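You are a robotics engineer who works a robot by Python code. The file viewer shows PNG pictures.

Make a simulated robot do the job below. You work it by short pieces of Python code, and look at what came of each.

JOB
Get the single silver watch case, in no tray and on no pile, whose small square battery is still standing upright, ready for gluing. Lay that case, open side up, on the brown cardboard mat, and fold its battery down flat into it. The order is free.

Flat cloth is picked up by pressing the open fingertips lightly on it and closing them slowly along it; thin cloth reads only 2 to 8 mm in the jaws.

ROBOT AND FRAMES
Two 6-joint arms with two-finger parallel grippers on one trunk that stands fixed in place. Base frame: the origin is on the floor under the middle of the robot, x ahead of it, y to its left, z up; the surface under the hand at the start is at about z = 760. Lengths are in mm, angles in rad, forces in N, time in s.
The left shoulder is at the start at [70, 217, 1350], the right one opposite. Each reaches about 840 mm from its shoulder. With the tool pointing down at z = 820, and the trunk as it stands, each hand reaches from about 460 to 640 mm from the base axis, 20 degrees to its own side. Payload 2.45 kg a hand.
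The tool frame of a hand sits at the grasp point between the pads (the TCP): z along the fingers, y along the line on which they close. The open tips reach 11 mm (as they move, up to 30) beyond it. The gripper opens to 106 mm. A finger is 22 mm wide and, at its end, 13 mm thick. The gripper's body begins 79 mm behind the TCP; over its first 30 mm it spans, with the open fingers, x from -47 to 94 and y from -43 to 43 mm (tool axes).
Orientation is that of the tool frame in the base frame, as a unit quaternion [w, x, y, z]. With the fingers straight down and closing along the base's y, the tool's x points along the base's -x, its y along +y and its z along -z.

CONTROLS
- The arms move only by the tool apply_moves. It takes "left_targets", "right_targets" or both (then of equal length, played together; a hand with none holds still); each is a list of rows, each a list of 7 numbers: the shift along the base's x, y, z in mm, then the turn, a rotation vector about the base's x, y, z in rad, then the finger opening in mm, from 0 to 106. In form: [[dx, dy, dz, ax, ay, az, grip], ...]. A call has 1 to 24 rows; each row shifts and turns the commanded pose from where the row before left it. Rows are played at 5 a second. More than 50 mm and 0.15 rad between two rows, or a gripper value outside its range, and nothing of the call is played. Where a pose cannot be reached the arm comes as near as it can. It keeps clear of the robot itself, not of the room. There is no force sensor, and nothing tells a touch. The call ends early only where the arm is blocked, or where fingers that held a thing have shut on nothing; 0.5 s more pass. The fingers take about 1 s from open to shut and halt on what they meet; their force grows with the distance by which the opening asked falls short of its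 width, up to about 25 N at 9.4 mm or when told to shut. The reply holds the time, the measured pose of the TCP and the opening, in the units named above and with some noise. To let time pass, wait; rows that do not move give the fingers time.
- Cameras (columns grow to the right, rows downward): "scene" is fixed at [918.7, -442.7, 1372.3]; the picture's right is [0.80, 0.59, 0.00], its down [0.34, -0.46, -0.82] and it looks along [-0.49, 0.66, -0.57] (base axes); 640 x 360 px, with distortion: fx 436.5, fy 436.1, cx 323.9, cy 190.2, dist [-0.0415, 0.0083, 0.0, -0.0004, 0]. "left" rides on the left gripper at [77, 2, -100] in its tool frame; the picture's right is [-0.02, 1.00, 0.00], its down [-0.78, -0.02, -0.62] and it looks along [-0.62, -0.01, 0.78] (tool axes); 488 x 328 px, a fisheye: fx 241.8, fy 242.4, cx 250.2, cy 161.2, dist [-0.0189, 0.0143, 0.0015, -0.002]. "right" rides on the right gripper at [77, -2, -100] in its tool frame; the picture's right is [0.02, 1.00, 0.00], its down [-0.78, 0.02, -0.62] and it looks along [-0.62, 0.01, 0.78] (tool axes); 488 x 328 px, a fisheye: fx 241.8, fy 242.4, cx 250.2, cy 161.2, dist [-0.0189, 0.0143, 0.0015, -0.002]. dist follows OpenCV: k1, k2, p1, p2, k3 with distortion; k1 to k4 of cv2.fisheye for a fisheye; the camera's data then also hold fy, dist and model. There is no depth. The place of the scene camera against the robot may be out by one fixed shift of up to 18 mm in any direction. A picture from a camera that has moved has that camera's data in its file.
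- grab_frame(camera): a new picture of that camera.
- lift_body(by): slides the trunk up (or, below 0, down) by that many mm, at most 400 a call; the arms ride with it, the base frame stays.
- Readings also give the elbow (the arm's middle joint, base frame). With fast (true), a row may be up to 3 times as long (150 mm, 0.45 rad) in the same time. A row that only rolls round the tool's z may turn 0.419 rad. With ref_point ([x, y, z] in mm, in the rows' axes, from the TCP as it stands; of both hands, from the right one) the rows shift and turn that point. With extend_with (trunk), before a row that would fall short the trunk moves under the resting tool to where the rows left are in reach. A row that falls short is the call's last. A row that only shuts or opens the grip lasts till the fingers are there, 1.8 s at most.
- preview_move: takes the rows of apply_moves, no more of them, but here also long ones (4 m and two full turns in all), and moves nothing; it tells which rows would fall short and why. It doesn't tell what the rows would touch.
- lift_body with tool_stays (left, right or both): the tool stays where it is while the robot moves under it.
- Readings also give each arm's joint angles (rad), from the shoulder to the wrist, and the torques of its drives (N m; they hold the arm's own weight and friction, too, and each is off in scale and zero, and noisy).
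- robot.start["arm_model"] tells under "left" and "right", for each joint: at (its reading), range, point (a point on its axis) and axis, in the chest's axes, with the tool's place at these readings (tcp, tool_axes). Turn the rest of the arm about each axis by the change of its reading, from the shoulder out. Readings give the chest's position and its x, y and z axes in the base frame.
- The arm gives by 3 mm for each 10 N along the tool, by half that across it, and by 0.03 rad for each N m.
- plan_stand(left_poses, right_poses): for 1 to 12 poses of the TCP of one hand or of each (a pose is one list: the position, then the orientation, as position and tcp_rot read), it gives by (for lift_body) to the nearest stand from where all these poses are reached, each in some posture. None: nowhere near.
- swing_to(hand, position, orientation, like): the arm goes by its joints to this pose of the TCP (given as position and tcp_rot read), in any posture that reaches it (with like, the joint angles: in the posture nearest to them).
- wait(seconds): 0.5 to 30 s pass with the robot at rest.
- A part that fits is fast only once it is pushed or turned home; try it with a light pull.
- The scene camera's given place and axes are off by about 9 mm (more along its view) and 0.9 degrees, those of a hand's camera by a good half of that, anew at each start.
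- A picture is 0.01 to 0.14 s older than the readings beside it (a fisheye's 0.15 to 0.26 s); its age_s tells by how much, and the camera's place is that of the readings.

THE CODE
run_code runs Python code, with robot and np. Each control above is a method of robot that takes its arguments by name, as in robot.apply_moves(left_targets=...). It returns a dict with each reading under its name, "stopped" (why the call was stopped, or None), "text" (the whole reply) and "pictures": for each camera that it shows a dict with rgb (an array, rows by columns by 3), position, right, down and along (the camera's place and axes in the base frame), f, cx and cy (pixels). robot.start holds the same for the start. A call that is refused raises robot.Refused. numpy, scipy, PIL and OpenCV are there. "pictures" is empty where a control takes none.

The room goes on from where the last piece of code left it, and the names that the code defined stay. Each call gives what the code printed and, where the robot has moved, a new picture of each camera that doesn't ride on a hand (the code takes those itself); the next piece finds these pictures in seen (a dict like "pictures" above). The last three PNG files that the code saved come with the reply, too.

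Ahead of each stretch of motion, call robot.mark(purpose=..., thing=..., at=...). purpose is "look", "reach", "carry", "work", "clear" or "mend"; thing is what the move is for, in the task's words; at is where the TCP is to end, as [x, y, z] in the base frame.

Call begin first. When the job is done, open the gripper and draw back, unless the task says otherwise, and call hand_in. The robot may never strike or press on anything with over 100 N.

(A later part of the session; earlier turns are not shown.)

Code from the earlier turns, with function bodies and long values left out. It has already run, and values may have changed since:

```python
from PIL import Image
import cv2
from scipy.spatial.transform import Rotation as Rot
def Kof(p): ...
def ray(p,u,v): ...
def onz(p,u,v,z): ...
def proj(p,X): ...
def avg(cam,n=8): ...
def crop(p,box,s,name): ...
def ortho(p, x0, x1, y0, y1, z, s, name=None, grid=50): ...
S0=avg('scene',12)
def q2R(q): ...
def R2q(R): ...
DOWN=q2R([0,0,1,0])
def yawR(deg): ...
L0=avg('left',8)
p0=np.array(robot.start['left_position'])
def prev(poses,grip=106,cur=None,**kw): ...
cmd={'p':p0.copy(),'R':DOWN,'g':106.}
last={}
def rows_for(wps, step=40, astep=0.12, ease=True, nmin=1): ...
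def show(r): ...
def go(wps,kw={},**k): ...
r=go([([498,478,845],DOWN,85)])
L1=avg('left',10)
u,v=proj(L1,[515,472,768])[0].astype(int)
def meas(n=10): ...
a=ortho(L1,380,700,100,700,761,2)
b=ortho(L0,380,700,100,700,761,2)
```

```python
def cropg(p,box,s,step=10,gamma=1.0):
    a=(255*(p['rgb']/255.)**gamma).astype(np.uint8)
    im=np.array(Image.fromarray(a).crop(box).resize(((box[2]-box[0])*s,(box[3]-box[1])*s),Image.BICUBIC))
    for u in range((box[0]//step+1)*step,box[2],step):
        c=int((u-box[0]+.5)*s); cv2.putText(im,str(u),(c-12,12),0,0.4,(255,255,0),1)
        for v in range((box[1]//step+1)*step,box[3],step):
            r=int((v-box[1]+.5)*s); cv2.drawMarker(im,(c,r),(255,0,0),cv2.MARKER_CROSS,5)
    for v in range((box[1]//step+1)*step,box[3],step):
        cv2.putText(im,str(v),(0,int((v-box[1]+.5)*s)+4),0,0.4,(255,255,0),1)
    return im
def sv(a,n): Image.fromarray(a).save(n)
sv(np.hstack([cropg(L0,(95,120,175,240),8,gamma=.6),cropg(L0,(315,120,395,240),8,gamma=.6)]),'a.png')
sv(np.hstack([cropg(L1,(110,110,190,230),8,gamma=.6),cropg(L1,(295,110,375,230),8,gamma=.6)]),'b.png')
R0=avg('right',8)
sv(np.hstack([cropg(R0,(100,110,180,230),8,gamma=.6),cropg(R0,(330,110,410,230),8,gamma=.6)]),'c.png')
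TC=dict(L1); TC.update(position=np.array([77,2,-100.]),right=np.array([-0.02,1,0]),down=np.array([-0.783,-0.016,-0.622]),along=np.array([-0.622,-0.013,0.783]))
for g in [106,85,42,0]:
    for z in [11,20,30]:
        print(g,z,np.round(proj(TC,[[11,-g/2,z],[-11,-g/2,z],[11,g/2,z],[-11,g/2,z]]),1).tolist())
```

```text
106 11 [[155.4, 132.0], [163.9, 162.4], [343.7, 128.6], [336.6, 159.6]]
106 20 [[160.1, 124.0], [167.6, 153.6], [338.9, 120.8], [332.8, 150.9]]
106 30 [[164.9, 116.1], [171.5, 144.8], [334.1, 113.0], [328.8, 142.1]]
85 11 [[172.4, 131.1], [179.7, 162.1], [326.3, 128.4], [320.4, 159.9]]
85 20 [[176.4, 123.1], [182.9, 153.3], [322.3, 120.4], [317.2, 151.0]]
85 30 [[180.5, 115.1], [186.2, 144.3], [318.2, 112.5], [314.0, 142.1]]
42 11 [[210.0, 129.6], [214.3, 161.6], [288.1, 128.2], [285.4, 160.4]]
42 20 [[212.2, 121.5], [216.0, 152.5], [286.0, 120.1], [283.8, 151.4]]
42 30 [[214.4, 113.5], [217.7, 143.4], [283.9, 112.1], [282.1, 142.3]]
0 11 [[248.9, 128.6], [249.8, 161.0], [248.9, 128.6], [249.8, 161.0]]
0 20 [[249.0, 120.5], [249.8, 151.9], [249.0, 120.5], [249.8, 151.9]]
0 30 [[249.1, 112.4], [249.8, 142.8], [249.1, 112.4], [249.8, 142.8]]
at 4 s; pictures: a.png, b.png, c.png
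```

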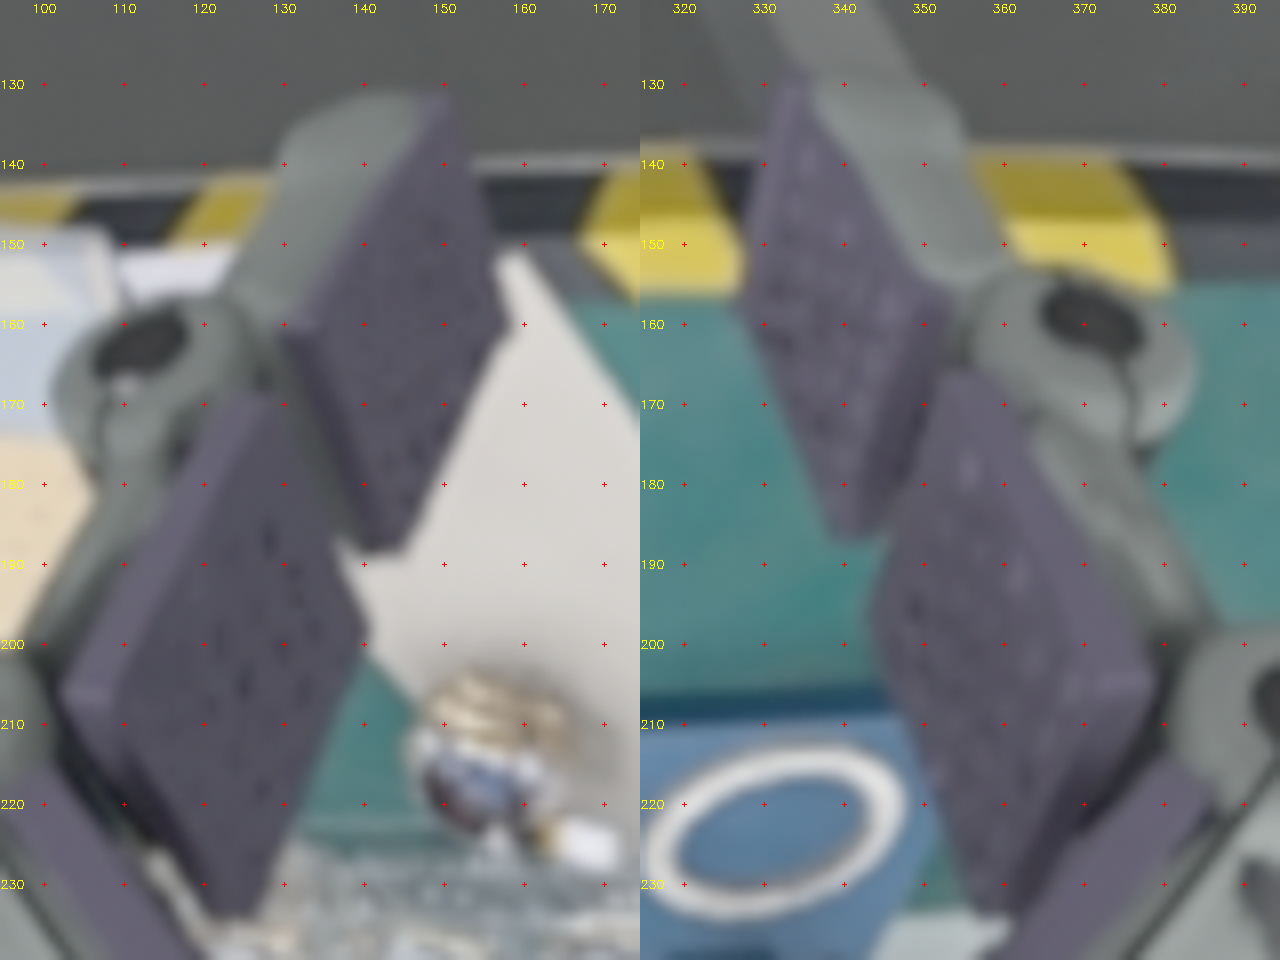

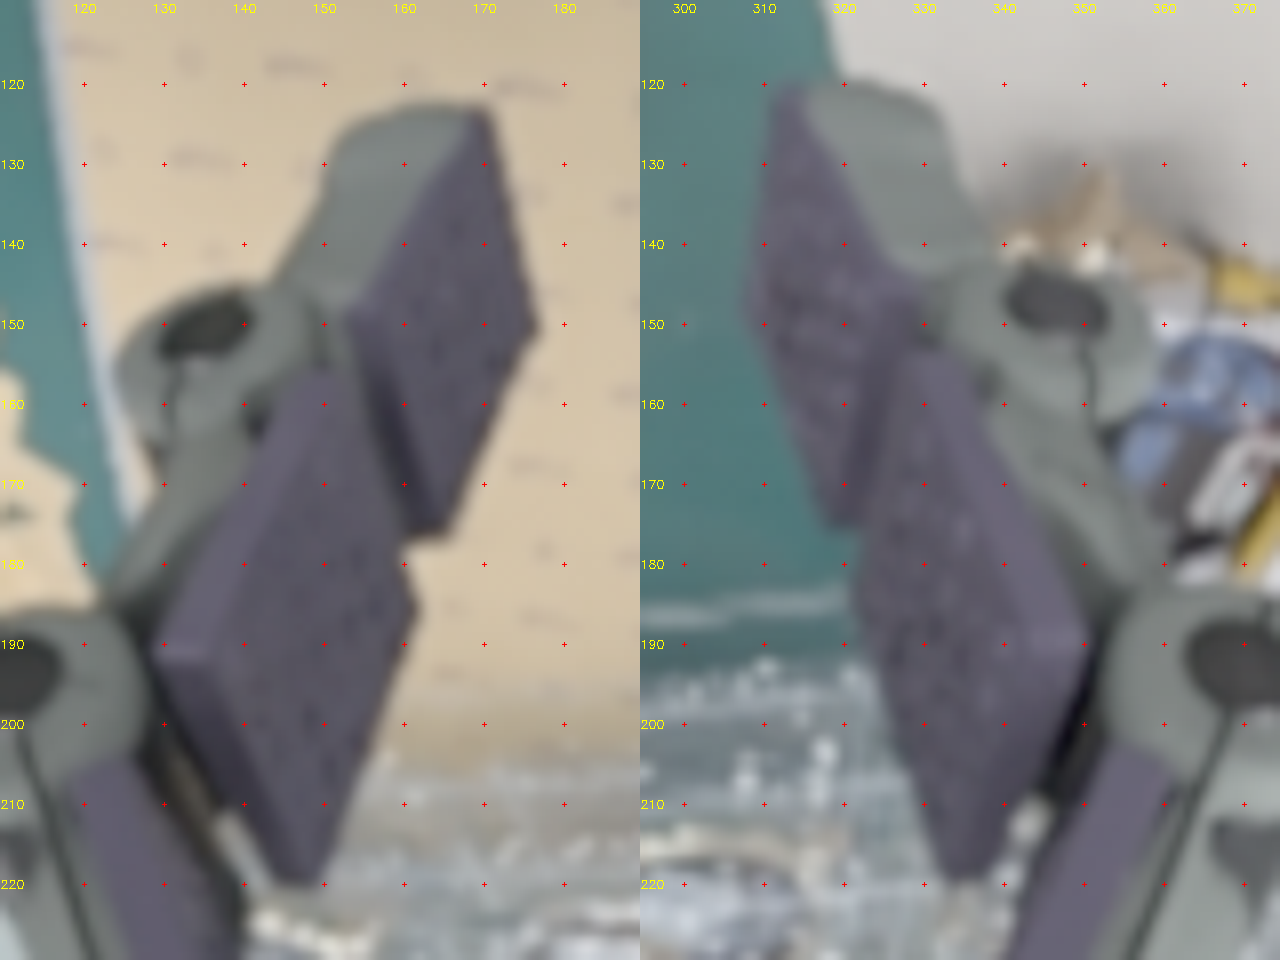

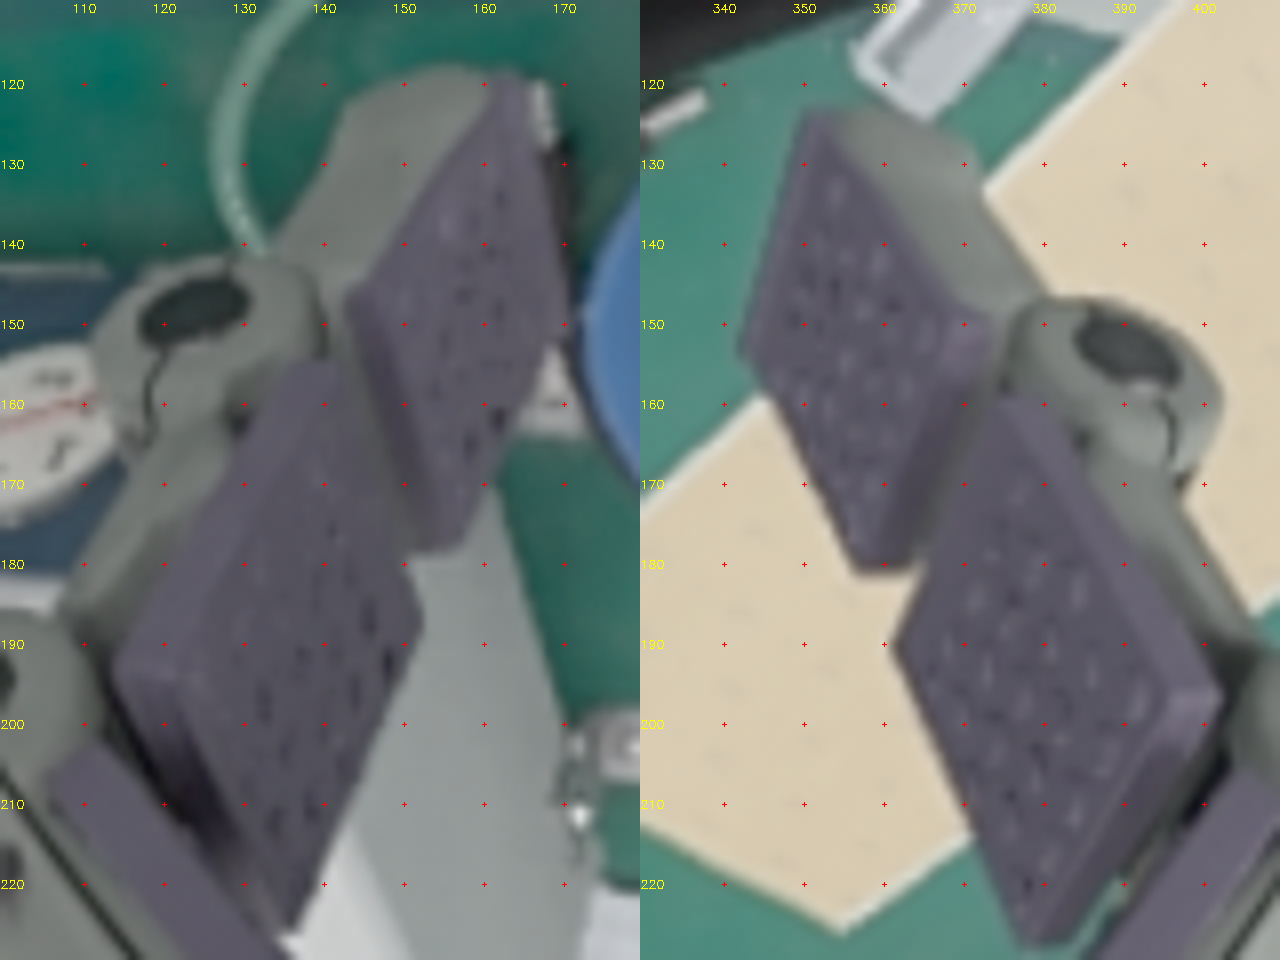

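```python
from scipy.optimize import least_squares
def camR(p):
    M=np.stack([p['right'],p['down'],p['along']],1); U,_,Vt=np.linalg.svd(M); return U@Vt
# nominal camera in tool frame
Rt=q2R(last['r']['left_tcp_rot']).as_matrix()
RC=Rt.T@camR(L1); PC=Rt.T@(L1['position']-np.array(last['r']['left_position'])); print(RC.T,PC)
Rt0=q2R(robot.start['left_tcp_rot']).as_matrix()
RC0=Rt0.T@camR(L0); PC0=Rt0.T@(L0['position']-p0); print(RC0.T,PC0)
RC=Rot.from_matrix([RC,RC0]).mean().as_matrix(); PC=(PC+PC0)/2
TC=dict(L1); TC.update(position=PC,right=RC[:,0],down=RC[:,1],along=RC[:,2])
def corr(p,e):
    R=camR(p); q=dict(p); R2=R@Rot.from_rotvec(e[3:6]).as_matrix()
    q.update(position=np.array(p['position'])+R@e[:3],right=R2[:,0],down=R2[:,1],along=R2[:,2]); return q
fing={106:[(151,131),(158.7,160.5),(332,128.5),(326.3,158)],85.1:[(171,122.5),(177,150.7),(311.3,120),(307.3,148.7)]}
def res(x):
    c=corr(TC,x[:6]); r=[x[:3]/3,x[3:6]/0.006,[(x[7]-11)/0.5],[x[8]/0.5]]
    for g,z in [(106,11),(85.1,x[6])]:
        w=x[7]; h=g/2+x[8]
        r.append(((proj(c,[[w,-h,z],[-w,-h,z],[w,h,z],[-w,h,z]])-fing[g])/0.7).ravel())
    return np.concatenate(r)
s=least_squares(res,np.r_[np.zeros(6),20,11,0]); print(np.round(s.x,4),np.round(s.fun,1))
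E=s.x[:6]
ps=[robot.grab_frame(camera='left')['pictures']['left'] for i in range(6)]
for p in ps: print(p['position'],p['along'])
uv=proj(L1,[511.5,483.3,772])[0]; print(onz(corr(L1,E),*uv,772))
a=ortho(corr(L1,E),380,700,100,800,761,2); b=ortho(corr(L0,E),380,700,100,800,761,2)
Image.fromarray(np.vstack([a,b])).save('b.png')
```

```text
[[-0.01943044  0.99980923  0.00198997]
 [-0.78291822 -0.01397741 -0.6219676 ]
 [-0.62182114 -0.01364309  0.78304045]] [  75.60657915    2.40657915 -101.48957368]
[[-2.09485011e-02  9.99780447e-01  4.68002873e-04]
 [-7.82878782e-01 -1.61125929e-02 -6.21965591e-01]
 [-6.21821496e-01 -1.33956364e-02  7.83044433e-01]] [ 77.898846     0.701154   -99.34600231]
[ 5.25730e+00  5.39900e-01 -4.07580e+00  1.00000e-04  4.00000e-03
 -2.30000e-03  2.06286e+01  1.07185e+01 -2.01800e-01] [ 1.8  0.2 -1.4  0.   0.7 -0.4 -0.6 -0.4 -0.7  0.7  0.  -0.5  0.3 -0.3
 -0.1 -0.1  0.1 -0.1  0.5  0.2  0.1 -0.3 -0.   0.4]
[419.8 476.6 946.9] [ 0.6187 -0.0105 -0.7856]
[419.8 476.6 946.9] [ 0.6187 -0.0105 -0.7856]
[419.8 476.6 946.9] [ 0.6187 -0.0105 -0.7856]
[419.8 476.6 946.9] [ 0.6187 -0.0105 -0.7856]
[419.8 476.6 946.9] [ 0.6187 -0.0105 -0.7856]
[419.8 476.6 946.9] [ 0.6187 -0.0105 -0.7856]
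[511.33701423 489.44001625 772.        ]
at 4 s; pictures: b.png
```

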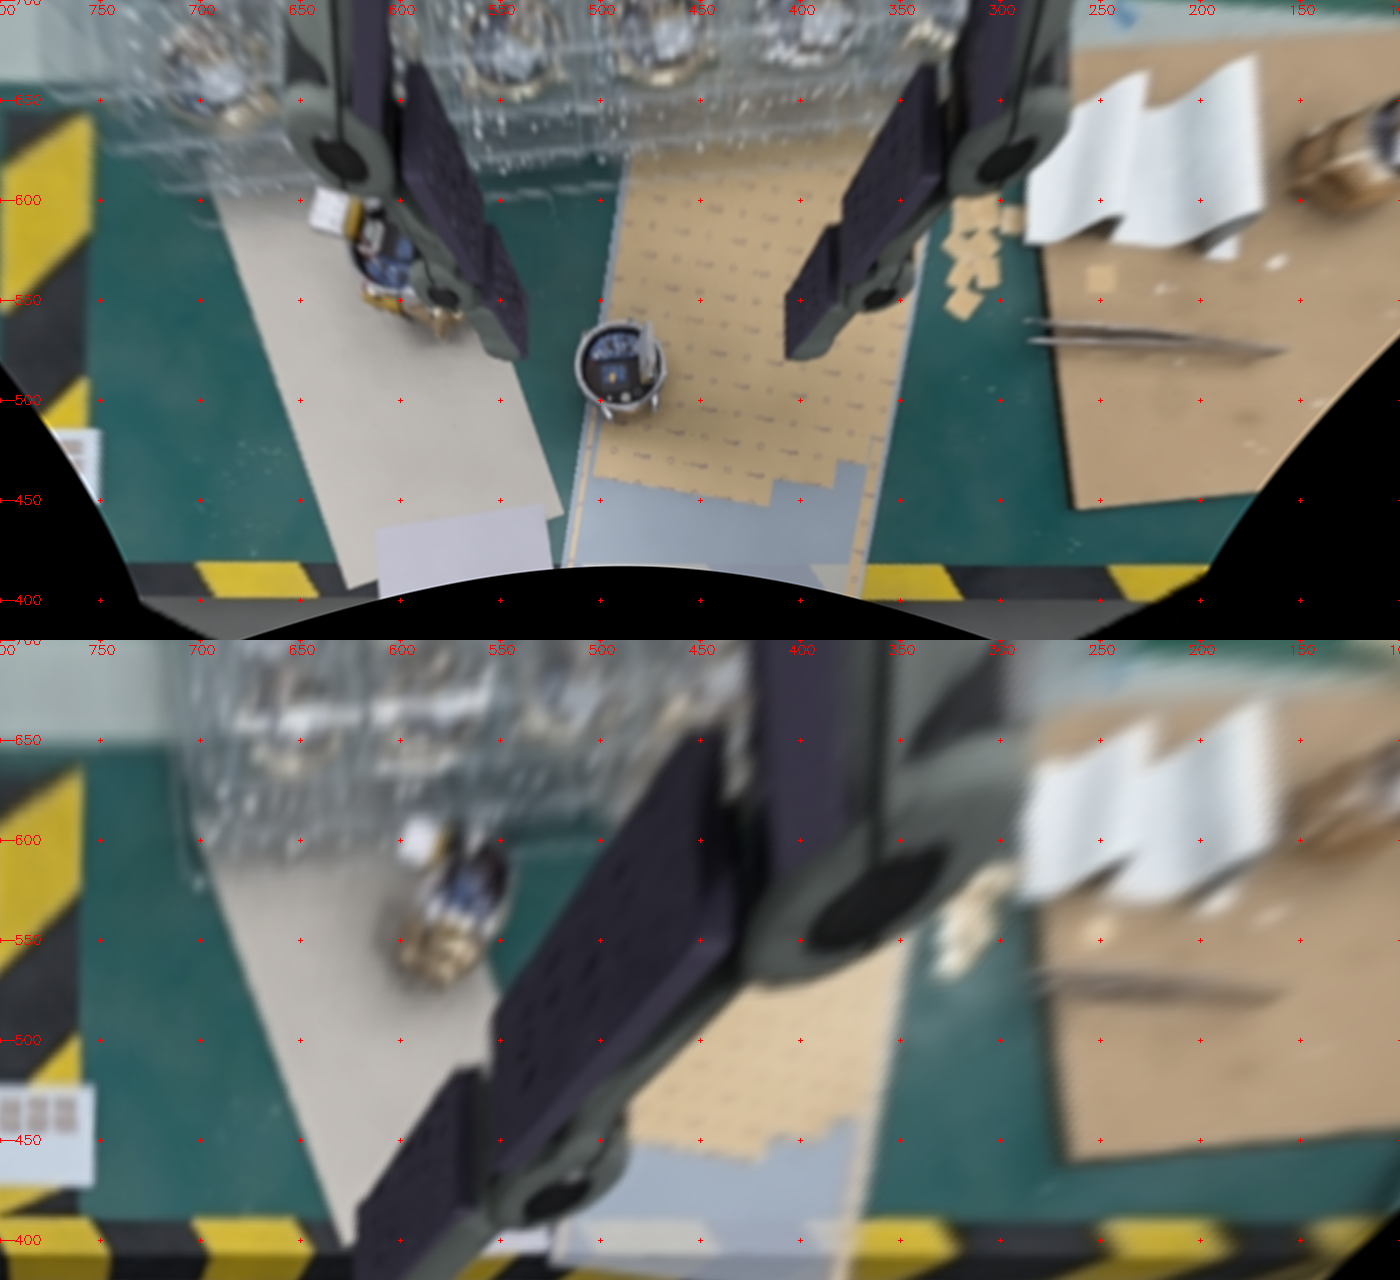

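```python
PC=np.array([77,2,-100.]); TC['position']=PC
def patch(p,x,y,z,h,s=2):
    return ortho(p,x-h,x+h,y-h,y+h,z,s,grid=0).astype(np.float32)
def match(pa,pb,x,y,z,h=14,m=14,s=2,blur=1.0):
    A=patch(pa,x,y,z,h,s); B=patch(pb,x,y,z,h+m,s)
    A=cv2.GaussianBlur(A,(0,0),blur*s); B=cv2.GaussianBlur(B,(0,0),0.5*s)
    c=cv2.matchTemplate(B,A,cv2.TM_CCOEFF_NORMED); _,mx,_,(j,i)=cv2.minMaxLoc(c)
    if not(0<i<c.shape[0]-1 and 0<j<c.shape[1]-1): return None,0
    W=c[i-1:i+2,j-1:j+2].astype(float); g=np.array([(W[2,1]-W[0,1])/2,(W[1,2]-W[1,0])/2])
    H=np.array([[W[2,1]+W[0,1]-2*W[1,1],(W[2,2]+W[0,0]-W[0,2]-W[2,0])/4],[0,W[1,2]+W[1,0]-2*W[1,1]]]);H[1,0]=H[0,1]
    d=np.clip(-np.linalg.solve(H,g),-1,1)
    return np.array([x+m-(i+d[0])/s,y+m-(j+d[1])/s,z]),mx
V={'L0':L0,'L1':L1,'S':S0}
def px2w(c,r): return onz(corr(L1,E),*proj(corr(L1,E),[700-r/2,800-c/2,761])[0],752)
F=[(px2w(*a)[:2],k) for a,k in [((1075,509),1),((770,500),0),((835,480),0),((950,578),0),((1112,578),0),((308,578),0),((200,578),0),((345,580),0),((1101,278),1),((962,300),0),((1275,262),1),((600,475),0),((545,510),0)]]
obs=[]
for i,(xy,k) in enumerate(F):
    obs.append((i,'L1',proj(corr(L1,E),[*xy,752])[0]))
    for n in ['L0','S']:
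        pb=corr(V[n],E) if n!='S' else V[n]
        X,sc=match(corr(L1,E),pb,*xy,752,h=14,m=14,blur=1.5)
        print(i,n,np.round(xy,1),None if X is None else np.round(X[:2]-xy,1),round(sc,2))
        if sc>0.85 and not(n=='L0' and i>=11): obs.append((i,n,proj(pb,X)[0]))
```

```text
0 L0 [446.8 252.1] [ 1.4 -1.8] 0.97
0 S [446.8 252.1] [-12.9   9.4] 0.98
1 L0 [451.5 411.8] [-2.1 -5.7] 0.92
1 S [451.5 411.8] [-9.8 -2.2] 0.91
2 L0 [462.  377.8] [-2.1 -3.2] 0.9
2 S [462.  377.8] [-9.4 -0.9] 0.91
3 L0 [410.7 317.5] [-0.1 -2.8] 0.95
3 S [410.7 317.5] [-7.7 -2.2] 0.97
4 L0 [410.7 232.7] [-0.8 -0.1] 0.9
4 S [410.7 232.7] [-8.2  0. ] 0.97
5 L0 [410.7 653.8] [-1.1 -8.8] 0.94
5 S [410.7 653.8] [-6.7 -9.3] 0.93
6 L0 [410.7 710.4] [-1.  -9.9] 0.92
6 S [410.7 710.4] [ -7.  -10.8] 0.94
7 L0 [409.6 634.4] [ 4.  -5.3] 0.79
7 S [409.6 634.4] [-7.3 -9.3] 0.96
8 L0 [567.8 238.5] [-3.1 -2.8] 0.94
8 S [567.8 238.5] None 0
9 L0 [556.3 311.3] [-4.9 -1.1] 0.91
9 S [556.3 311.3] [-10.2  -0. ] 0.98
10 L0 [576.2 147.3] [-3.1  0.1] 0.9
10 S [576.2 147.3] [11.9  3.3] 0.64
11 L0 [464.6 500.9] [-12.   -2.8] 0.48
11 S [464.6 500.9] [-9.8 -7.2] 0.85
12 L0 [446.3 529.7] None 0
12 S [446.3 529.7] [-8.4 -6.1] 0.97
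at 4 s; pictures: none, as the robot has not moved
```

```python
obs=[o for o in obs if not(o[0]==0 and o[1]=='S')]
def perturb(p,d):
    # tool pose error in the base frame about the TCP-ish point
    R=Rot.from_rotvec(d[3:6]).as_matrix(); q=dict(p)
    q.update(position=np.array(p['position'])+d[:3],right=R@p['right'],down=R@p['down'],along=R@p['along']); return q
def BA(V,F,obs,fing,sig=0.5,verbose=True):
    hv=[n for n in V if n!='S']; gs=[g for g in fing if g!=106]
    nF=len(F); 
    def unpack(x):
        return x[:6],x[6:12],x[12:14],x[14:16],x[16:16+len(gs)],x[16+len(gs):16+len(gs)+6*len(hv)].reshape(-1,6),x[16+len(gs)+6*len(hv):].reshape(-1,2)
    def cams(x):
        e,es,z,w,zt,d,xy=unpack(x)
        C={n:perturb(corr(V[n],e),d[i]) for i,n in enumerate(hv)}; C['S']=corr(V['S'],es); return C
    ob={n:([o[0] for o in obs if o[1]==n],np.array([o[2] for o in obs if o[1]==n])) for n in V}
    kk=np.array([f[1] for f in F])
    def res(x):
        e,es,z,w,zt,d,xy=unpack(x); C=cams(x)
        r=[e[:3]/3.5,e[3:]/0.006,es[:3]/10,es[3:]/0.01,[(z[0]-760)/10,(z[1]-z[0]-2.5)/1.5,(w[0]-11)/.5,w[1]/.5],(d[:,:3]/0.6).ravel(),(d[:,3:]/0.002).ravel()]
        c=corr(TC,e)
        for g,zz in [(106,11)]+list(zip(gs,zt)):
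            h=g/2+w[1]; r.append(((proj(c,[[w[0],-h,zz],[-w[0],-h,zz],[w[0],h,zz],[-w[0],h,zz]])-fing[g])/0.8).ravel())
        X=np.c_[xy,z[kk]]
        for n,(ii,uv) in ob.items():
            if len(ii): r.append(((proj(C[n],X[ii])-uv)/sig).ravel())
        return np.concatenate(r)
    x0=np.r_[E,np.zeros(6),755,757,11,0,[25]*len(gs),np.zeros(6*len(hv)),np.array([f[0] for f in F]).ravel()]
    s=least_squares(res,x0,loss='soft_l1',f_scale=2,x_scale='jac')
    sd=np.sqrt(np.diag(np.linalg.pinv(s.jac.T@s.jac)))
    e,es,z,w,zt,d,xy=unpack(s.x)
    if verbose:
        np.set_printoptions(suppress=True,precision=4,linewidth=150)
        print('E',e,sd[:6]);print('Es',es);print('z',z,sd[12:14],'w',w,'tips',dict(zip(gs,zt)));print(dict(zip(hv,d)));print('rms',np.sqrt(np.mean(s.fun**2)),np.abs(s.fun).max())
    return e,z,cams(s.x)
E1,Z,C=BA(V,F,obs,fing)
print(onz(C['L1'],*uv,Z[0]+11))
```

```text
E [ 4.4536  0.0181 -4.7171 -0.0071  0.0066 -0.0049] [0.4939 0.6952 1.3914 0.0046 0.0029 0.0026]
Es [11.1347  0.4711  7.8437  0.0039 -0.0008 -0.0024]
z [757.82   760.7962] [1.4928 1.9929] w [10.7881 -0.0987] tips {85.1: np.float64(20.562248598790354)}
{'L0': array([ 0.2966,  0.2659,  0.189 ,  0.0004, -0.0016,  0.001 ]), 'L1': array([-0.3141, -0.3066, -0.164 , -0.0008,  0.0008,  0.0003])}
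rms 0.42180170308938736 1.3477412194910217
[513.3148 488.7939 768.82  ]
at 4 s; pictures: none, as the robot has not moved
```

```python
def tcp_from_cam(p):
    Rt=camR(p)@RC.T; return np.array(p['position'])-Rt@PC,Rot.from_matrix(Rt)
cmd['p']=np.array([495.8,474.8,846.0])
robot.mark(purpose='reach',thing='single silver watch case',at=[513,489,812])
r=go([([513,489,812],yawR(12),66)],step=15,astep=0.07)
L2=avg('left',10); t,R=tcp_from_cam(L2); print(t,(R*DOWN.inv()).as_rotvec())
crop(L2,(0,0,488,328),2,'l.png')
sv(cropg(L2,(160,90,330,220),7,gamma=.8),'a.png')
ortho(corr(L2,E1),470,560,445,535,769,11,'b.png',grid=10)
```

```text
stopped None t 5.4 pos [514.1, 488.5, 810.8] rot [0.0, -0.105, 0.994, -0.002] open 65.7
  q [0.578, 0.49, 0.0, 0.623, 0.426, -1.286, -0.201] tau [14.51, 10.08, -1.52, 4.98, 0.06, 0.18, -0.06] chest [5.4, 0.5, 1349.8]
[513.6582 487.634  811.2511] [-0.0004  0.0019  0.2086]
at 5 s; pictures: scene, l.png, a.png, b.png
```

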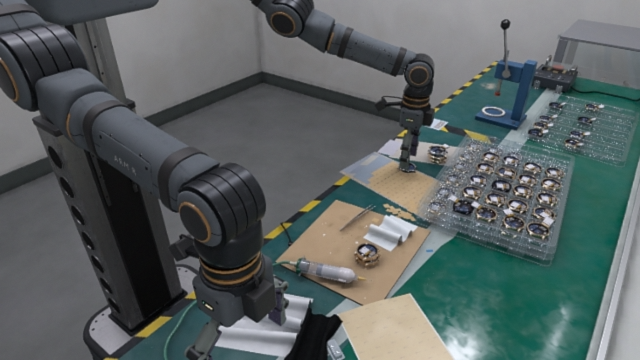

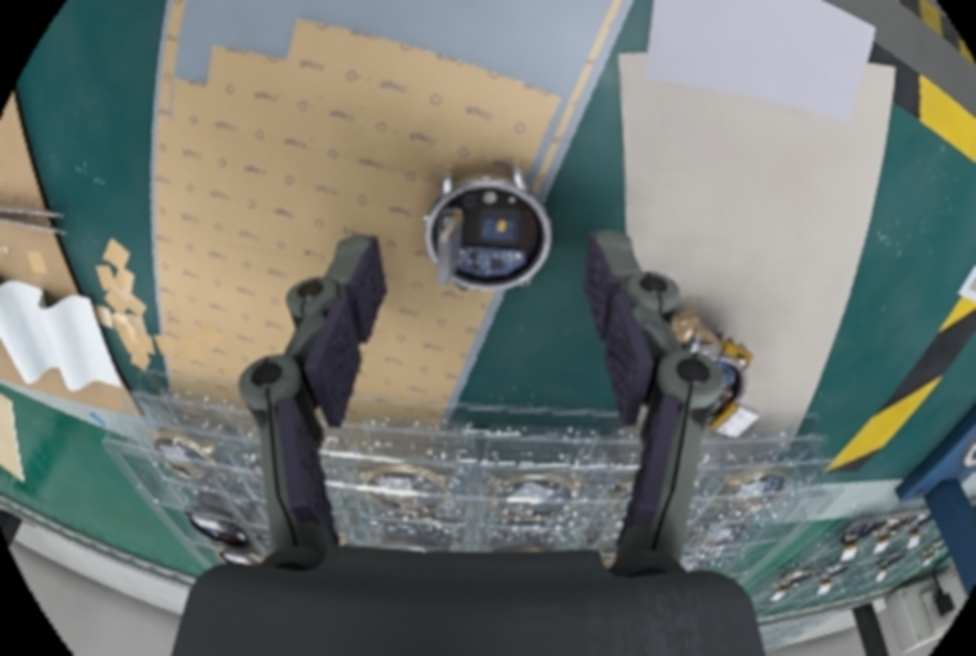

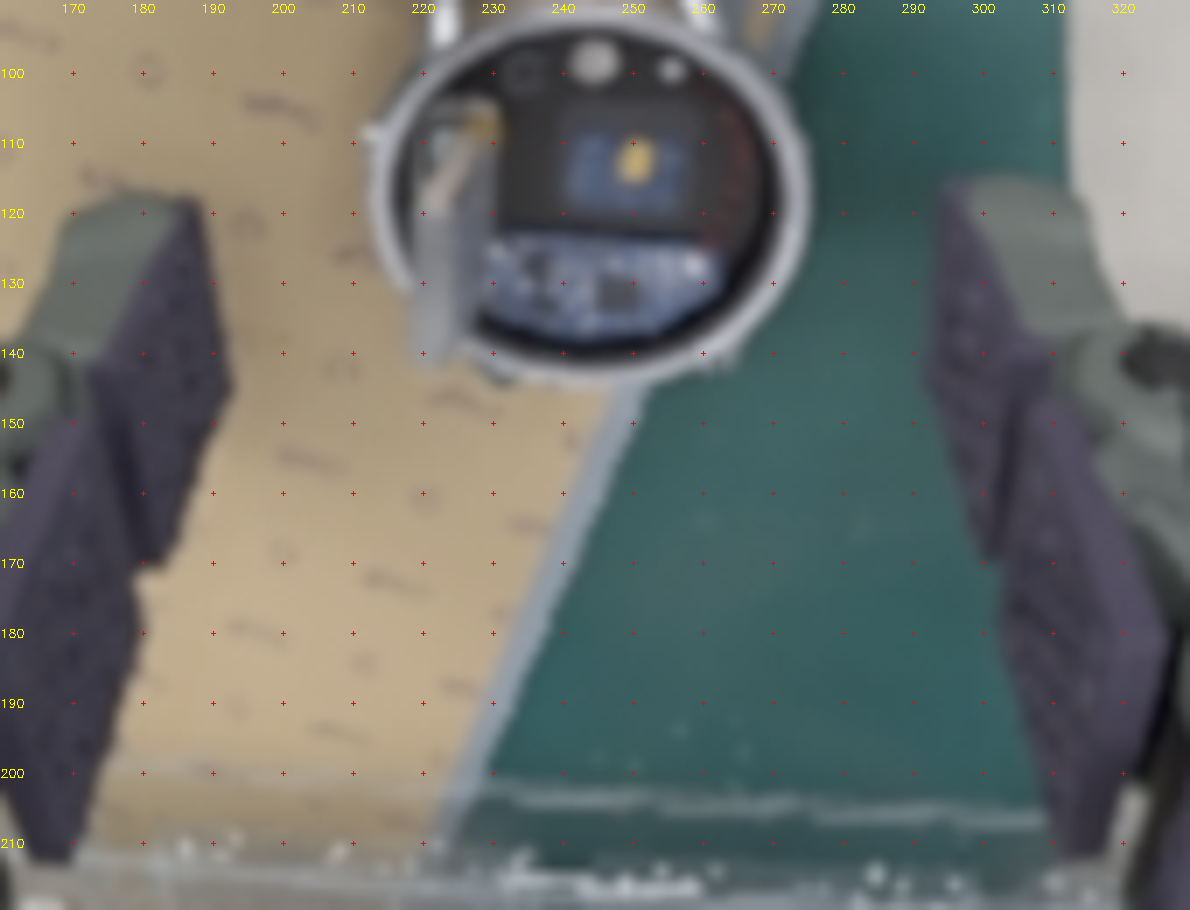

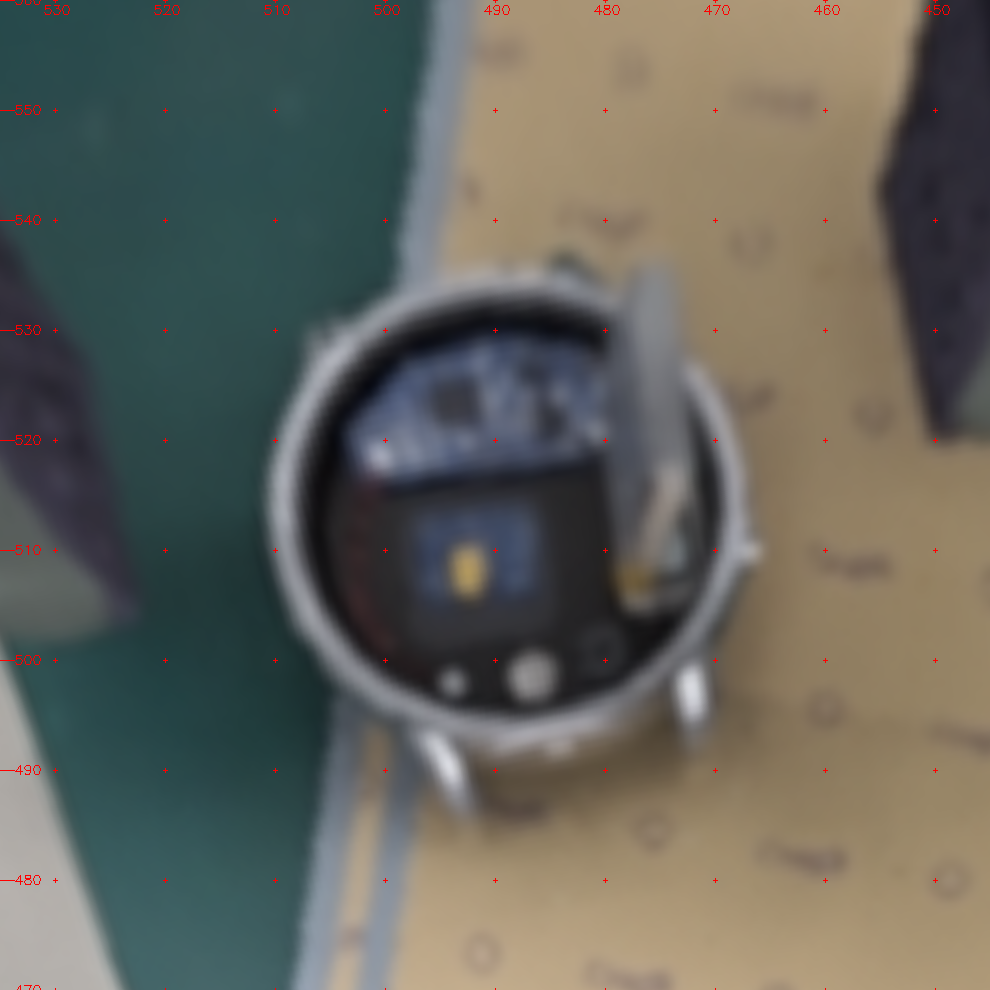

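```python
V['L2']=L2
fing[65.9]=[(188,117.7),(193,145.3),(294,115.5),(291,143.3)]
C2=corr(L2,E1)
newF=[(462,440),(462,470),(475,410),(480,380),(500,400),(500,440),(480,455),(515,375),(445,545),(440,605),(478,485),(560,465),(555,315),(590,310),(562,248),(462,497),(452,414),(462,382)]
for xy in newF:
    X,sc=match(C['L1'],C2,*xy,758,h=10,m=5,blur=0.3,s=3)
    print(xy,None if X is None else np.round(X[:2]-xy,2),round(sc,2))
    if sc>0.88:
        F.append((np.array(xy,float),int(xy==(562,248)))); i=len(F)-1
        obs+= [(i,'L1',proj(C['L1'],[*xy,758])[0]),(i,'L2',proj(C2,X)[0])]
E1,Z,C=BA(V,F,obs,fing,sig=0.3)
from scipy.ndimage import map_coordinates
def rimfit(p,c,z,angs=None,r0=18,r1=23):
    g=p['rgb'].astype(float).mean(2); c=np.array(c,float)
    if angs is None: angs=np.radians(np.r_[-15:290:5])
    for it in range(3):
        pts=[]; rr=np.arange(r0,r1,0.05)
        for a in angs:
            d=np.array([np.cos(a),np.sin(a)]); X=np.c_[c+rr[:,None]*d,np.full(len(rr),z)]
            uv=proj(p,X); val=map_coordinates(g,[uv[:,1],uv[:,0]],order=3); pts.append(X[np.argmax(np.gradient(val)),:2])
        pts=np.array(pts); s=least_squares(lambda x:np.linalg.norm(pts-x[:2],axis=1)-x[2],[*c,20],loss='soft_l1',f_scale=.1); c=s.x[:2]
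    return s.x,np.median(np.abs(s.fun))
for z in [764,767,770,773]:
    print(z,rimfit(C['L1'],(513,489),z,r0=17,r1=22),rimfit(C['L2'],(513,489),z,r0=17,r1=22))
sv(np.hstack([cropg(L1,(228,80,292,145),10,gamma=.8),cropg(L2,(205,85,269,150),10,gamma=.8)]),'a.png')
sv(cropg(S0,(390,150,425,182),30,step=5,gamma=.8),'b.png')
print(proj(C['S'],[[514,489,758],[514,489,769],[516,477,769],[516,477,790]]))
S2=avg('scene',10); sv(cropg(S2,(380,125,450,185),16,gamma=.8),'c.png')
```

```text
(462, 440) [ 0.57 -0.03] 0.93
(462, 470) [ 0.33 -0.09] 0.98
(475, 410) [0.38 0.11] 0.95
(480, 380) [0.48 0.11] 0.96
(500, 400) [0.45 0.01] 0.92
(500, 440) [ 0.24 -0.07] 0.71
(480, 455) [ 0.13 -0.09] 0.98
(515, 375) [0.49 0.33] 0.95
(445, 545) [ 0.04 -1.49] 0.99
(440, 605) [-0.33 -0.02] 0.99
(478, 485) [-0.01 -0.12] 0.98
(560, 465) [ 0.32 -0.06] 0.65
(555, 315) [0.56 0.62] 0.99
(590, 310) [0.49 0.79] 0.9
(562, 248) [0.76 0.2 ] 0.99
(462, 497) [ 0.09 -0.24] 0.99
(452, 414) [ 0.59 -0.2 ] 0.98
(462, 382) [0.48 0.08] 0.99
E [ 4.5061  0.0403 -4.543  -0.0068  0.0065 -0.0043] [0.4013 0.597  1.3439 0.0039 0.0023 0.0022]
Es [13.7422  3.9155 11.2509  0.0069 -0.0026 -0.0009]
z [757.5065 760.8119] [1.2838 1.6722] w [10.6787 -0.2002] tips {85.1: np.float64(20.54066715839374), 65.9: np.float64(26.302713343392675)}
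{'L0': array([ 0.3248,  0.3345,  0.2188,  0.0002, -0.0018,  0.0017]), 'L1': array([-0.2027, -0.571 , -0.3802, -0.0005,  0.0008,  0.0018]), 'L2': array([-0.1348,  0.1534,  0.1899, -0.0002,  0.0001, -0.0021])}
rms 0.49356915395051476 2.543874951650575
764 (array([516.4537, 489.006 ,  19.5923]), np.float64(0.15636812272480327)) (array([516.7864, 489.1455,  19.9976]), np.float64(0.1096218816442267))
767 (array([514.8373, 488.8355,  19.3078]), np.float64(0.15434512104213738)) (array([515.15  , 488.9023,  19.6195]), np.float64(0.08654236858535569))
770 (array([513.2338, 488.6995,  18.9874]), np.float64(0.16086980663002137)) (array([513.5161, 488.6802,  19.2194]), np.float64(0.08427119570250952))
773 (array([511.625 , 488.5633,  18.6734]), np.float64(0.1684023637689478)) (array([511.8793, 488.4546,  18.82  ]), np.float64(0.08668891590714622))
[[406.2569 168.6426]
 [406.6964 165.0799]
 [405.2243 167.2267]
 [406.0673 160.2849]]
at 5 s; pictures: a.png, b.png, c.png
```

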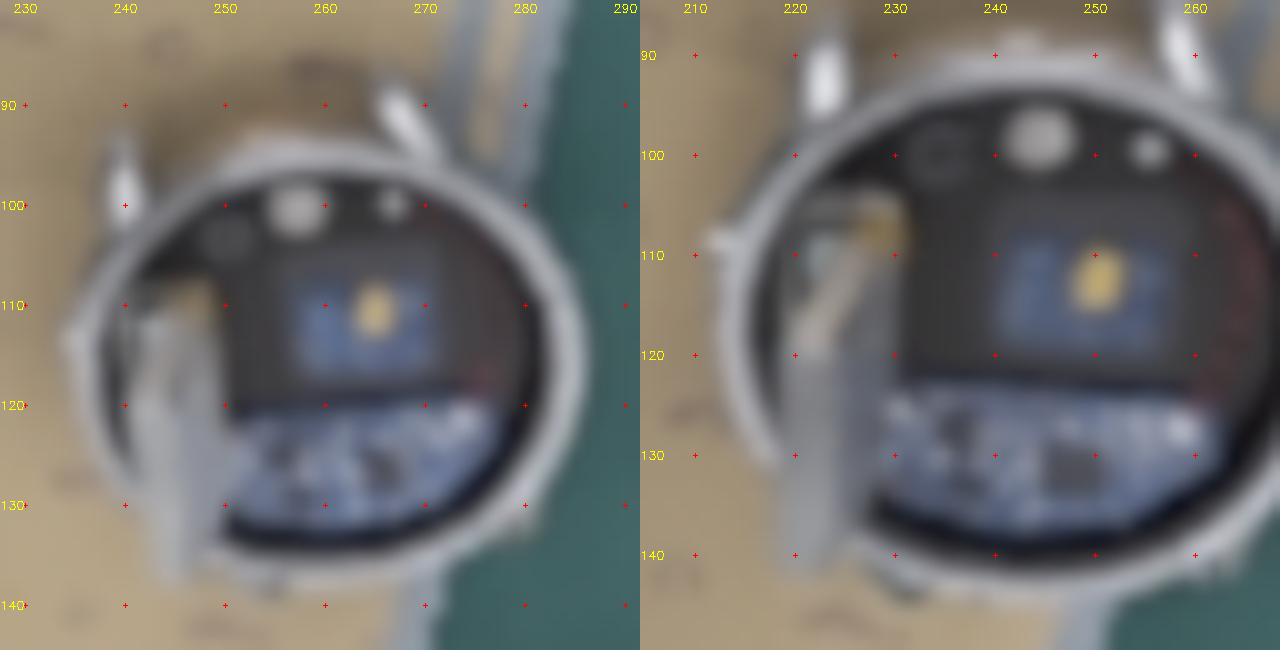

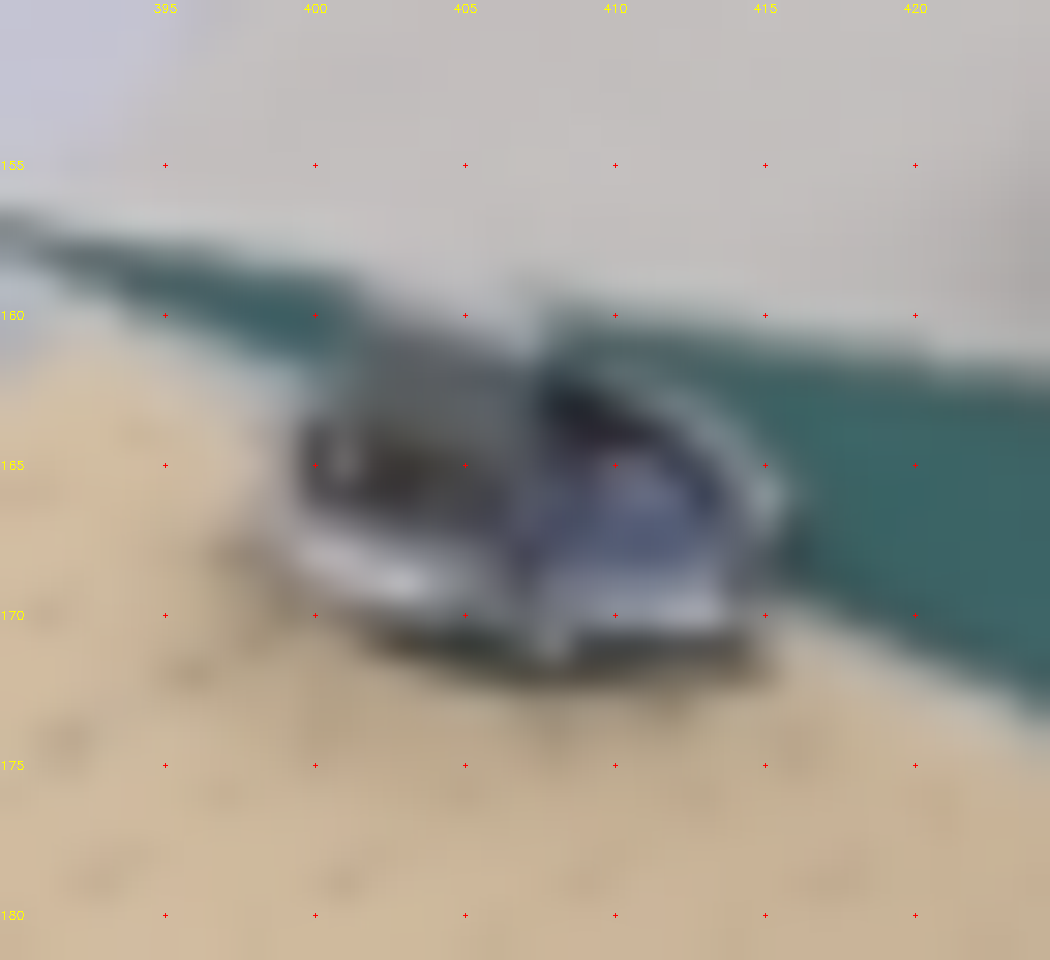

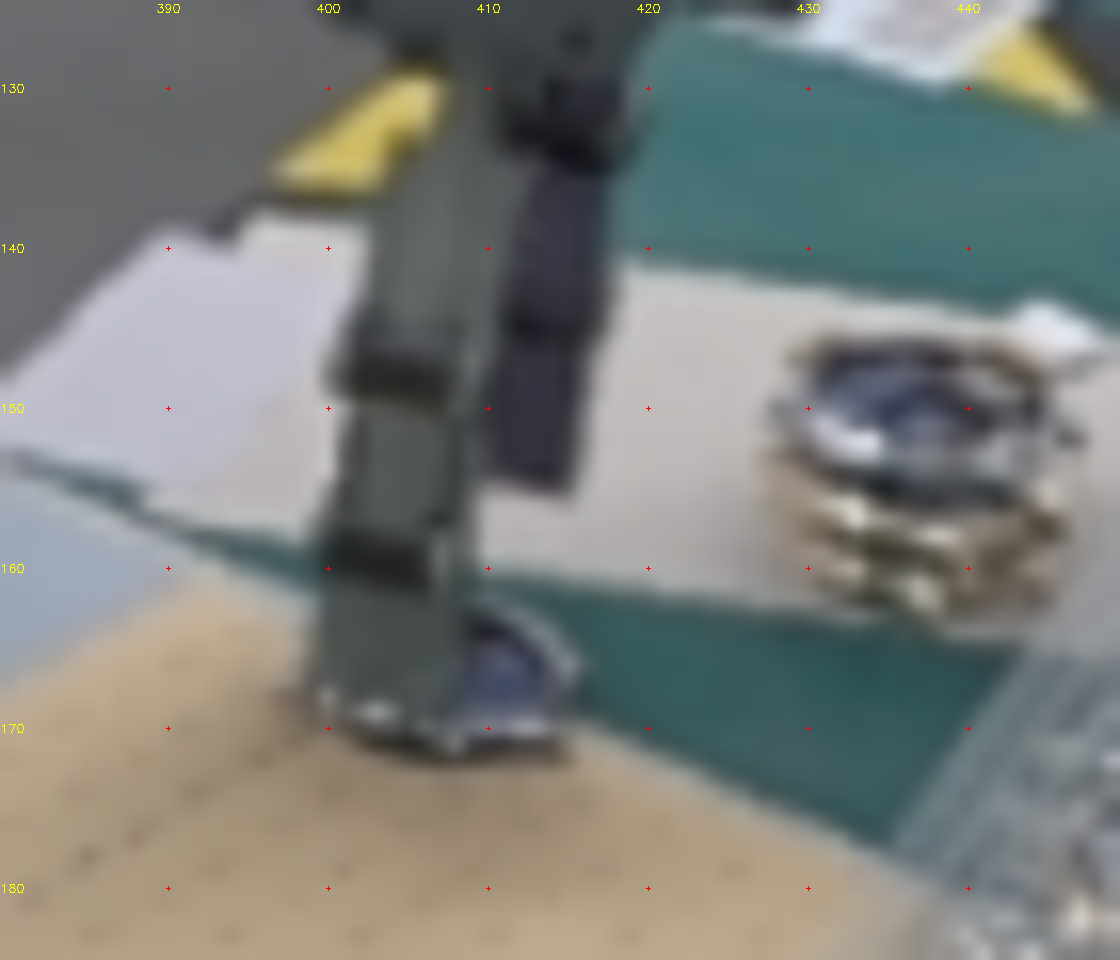

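```python
robot.mark(purpose='reach',thing='single silver watch case',at=[515,488,790])
r=go([([514,489,790.7],yawR(10),58)],step=8)
def grip(g):
    r=robot.apply_moves(left_targets=[[0,0,0,0,0,0,g]]); cmd['g']=float(g); last['r']=r; show(r); return r
L3a=avg('left',8); print(tcp_from_cam(L3a)[0])
r=grip(38)
L3=avg('left',10); t,R=tcp_from_cam(L3); print(t,(R*DOWN.inv()).as_rotvec())
sv(cropg(L3a,(165,80,320,190),7,gamma=.8),'a.png')
sv(cropg(L3,(165,80,320,190),7,gamma=.8),'b.png')
cur=(cmd['p'],cmd['R'])
for x,y in [(488,190),(490,175),(492,160),(495,150)]:
    print(x,y,prev([([514,489,840],yawR(10)),([x,y,830],yawR(0)),([x,y,793],yawR(0))],grip=38,cur=cur))
```

```text
stopped None t 6.9 pos [515.9, 489.2, 790.3] rot [0.0, -0.089, 0.996, -0.001] open 59.7
  q [0.7, 0.463, 0.0, 0.368, 0.386, -1.147, -0.297] tau [15.23, 8.4, -1.43, 4.68, -0.02, 0.1, 0.02] chest [5.6, 0.5, 1349.8]
[516.0268 488.7648 790.9092]
stopped None t 8.1 pos [515.6, 489.1, 790.4] rot [-0.001, -0.089, 0.996, -0.001] open 43.9
  q [0.7, 0.463, 0.0, 0.37, 0.387, -1.148, -0.297] tau [15.19, 9.18, -1.65, 4.84, 0.0, 0.12, -0.03] chest [5.6, 0.6, 1349.8]
[515.7121 488.7377 791.0068] [-0.0008 -0.0014  0.1758]
488 190 every row is in reach
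490 175 every row is in reach
492 160 every row is in reach
495 150 every row is in reach
at 8 s; pictures: scene, a.png, b.png
```

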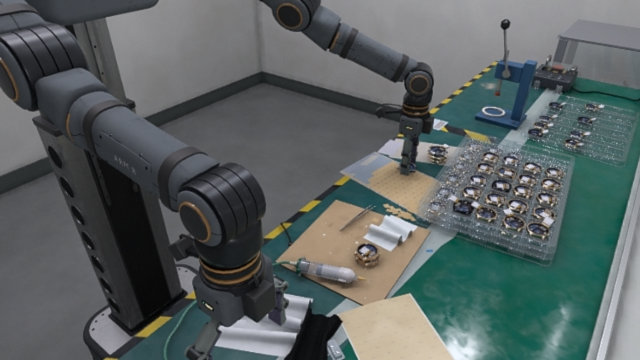

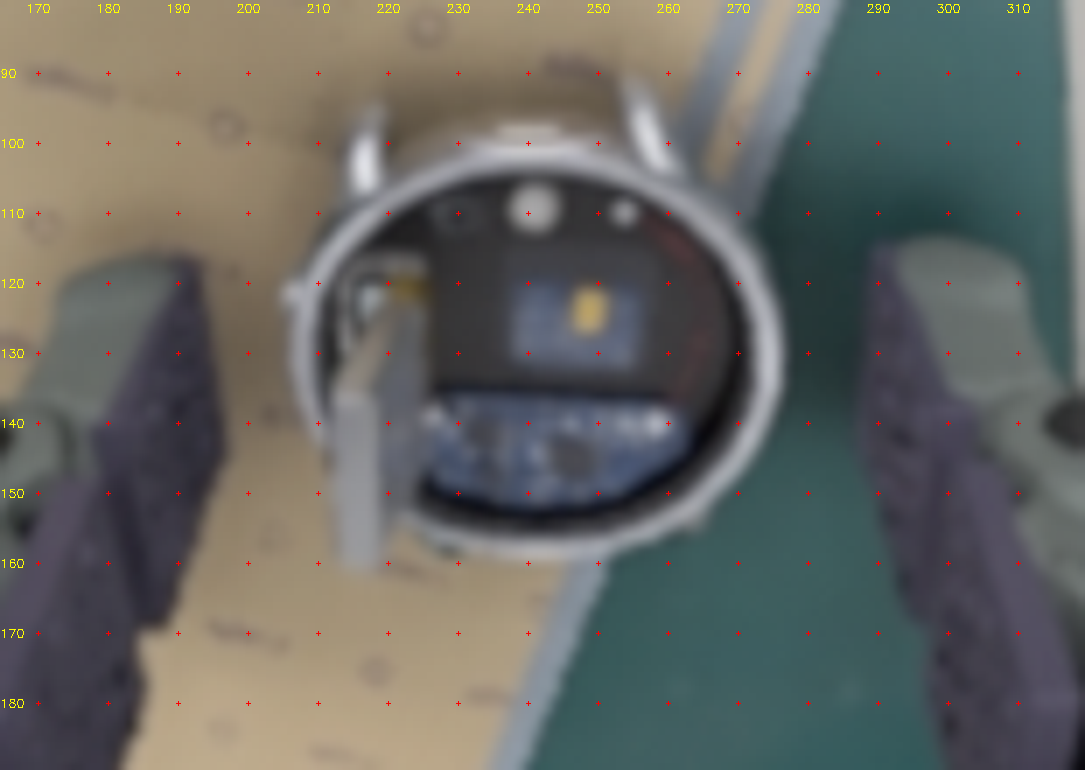

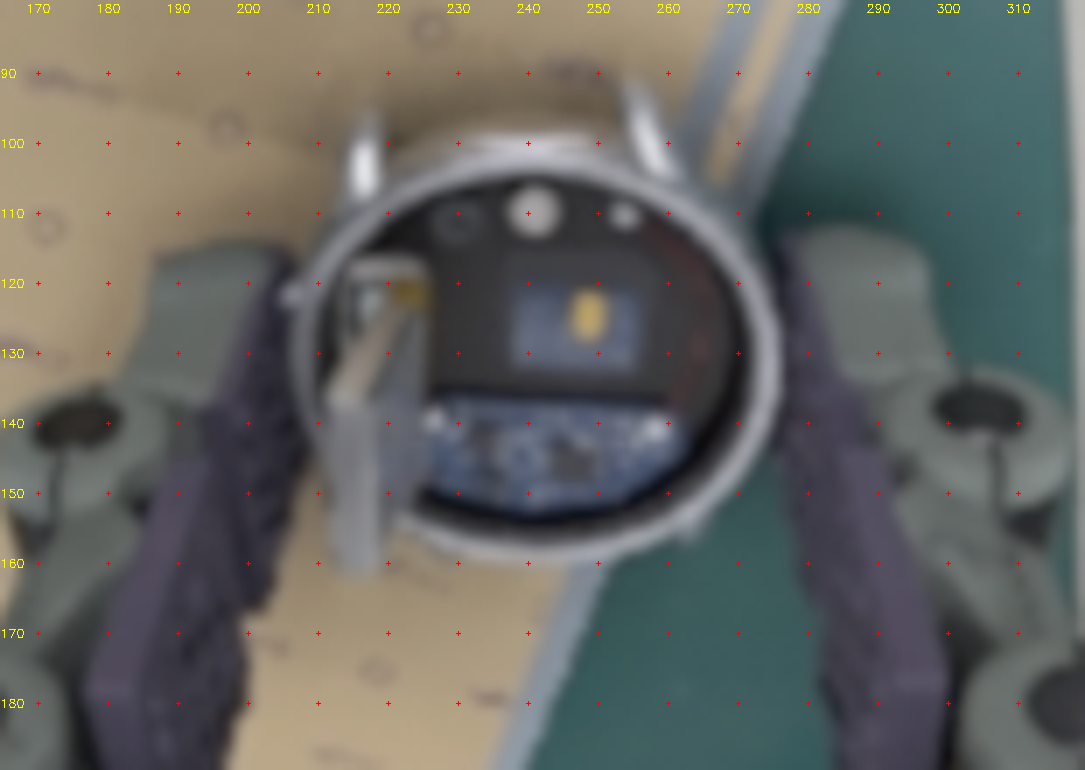

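```python
robot.mark(purpose='carry',thing='single silver watch case',at=[489,175,793])
r=go([([514,487,815],yawR(10),38),([511,460,836],yawR(10),38),([491,215,836],yawR(10),38),([488,180,820],yawR(10),38),([488,175,806],yawR(10),38)],step=26)
L4=avg('left',10); t,R=tcp_from_cam(L4); print(t,(R*DOWN.inv()).as_rotvec())
crop(L4,(0,0,488,328),2,'l.png')
sv(cropg(L4,(165,80,320,190),7,gamma=.8),'b.png')
ortho(corr(L4,E1),400,700,0,400,761,3,'c.png')
```

```text
stopped None t 12.6 pos [488.6, 175.0, 805.9] rot [0.0, -0.089, 0.996, 0.0] open 43.9
  q [0.216, -0.099, 0.0, 1.314, -0.096, -1.527, 0.202] tau [11.79, 1.0, -1.57, 6.54, 0.1, 0.04, -0.08] chest [5.6, -0.1, 1349.6]
[487.3792 174.9341 806.3404] [0.0001 0.0008 0.1763]
at 13 s; pictures: scene, l.png, b.png, c.png
```

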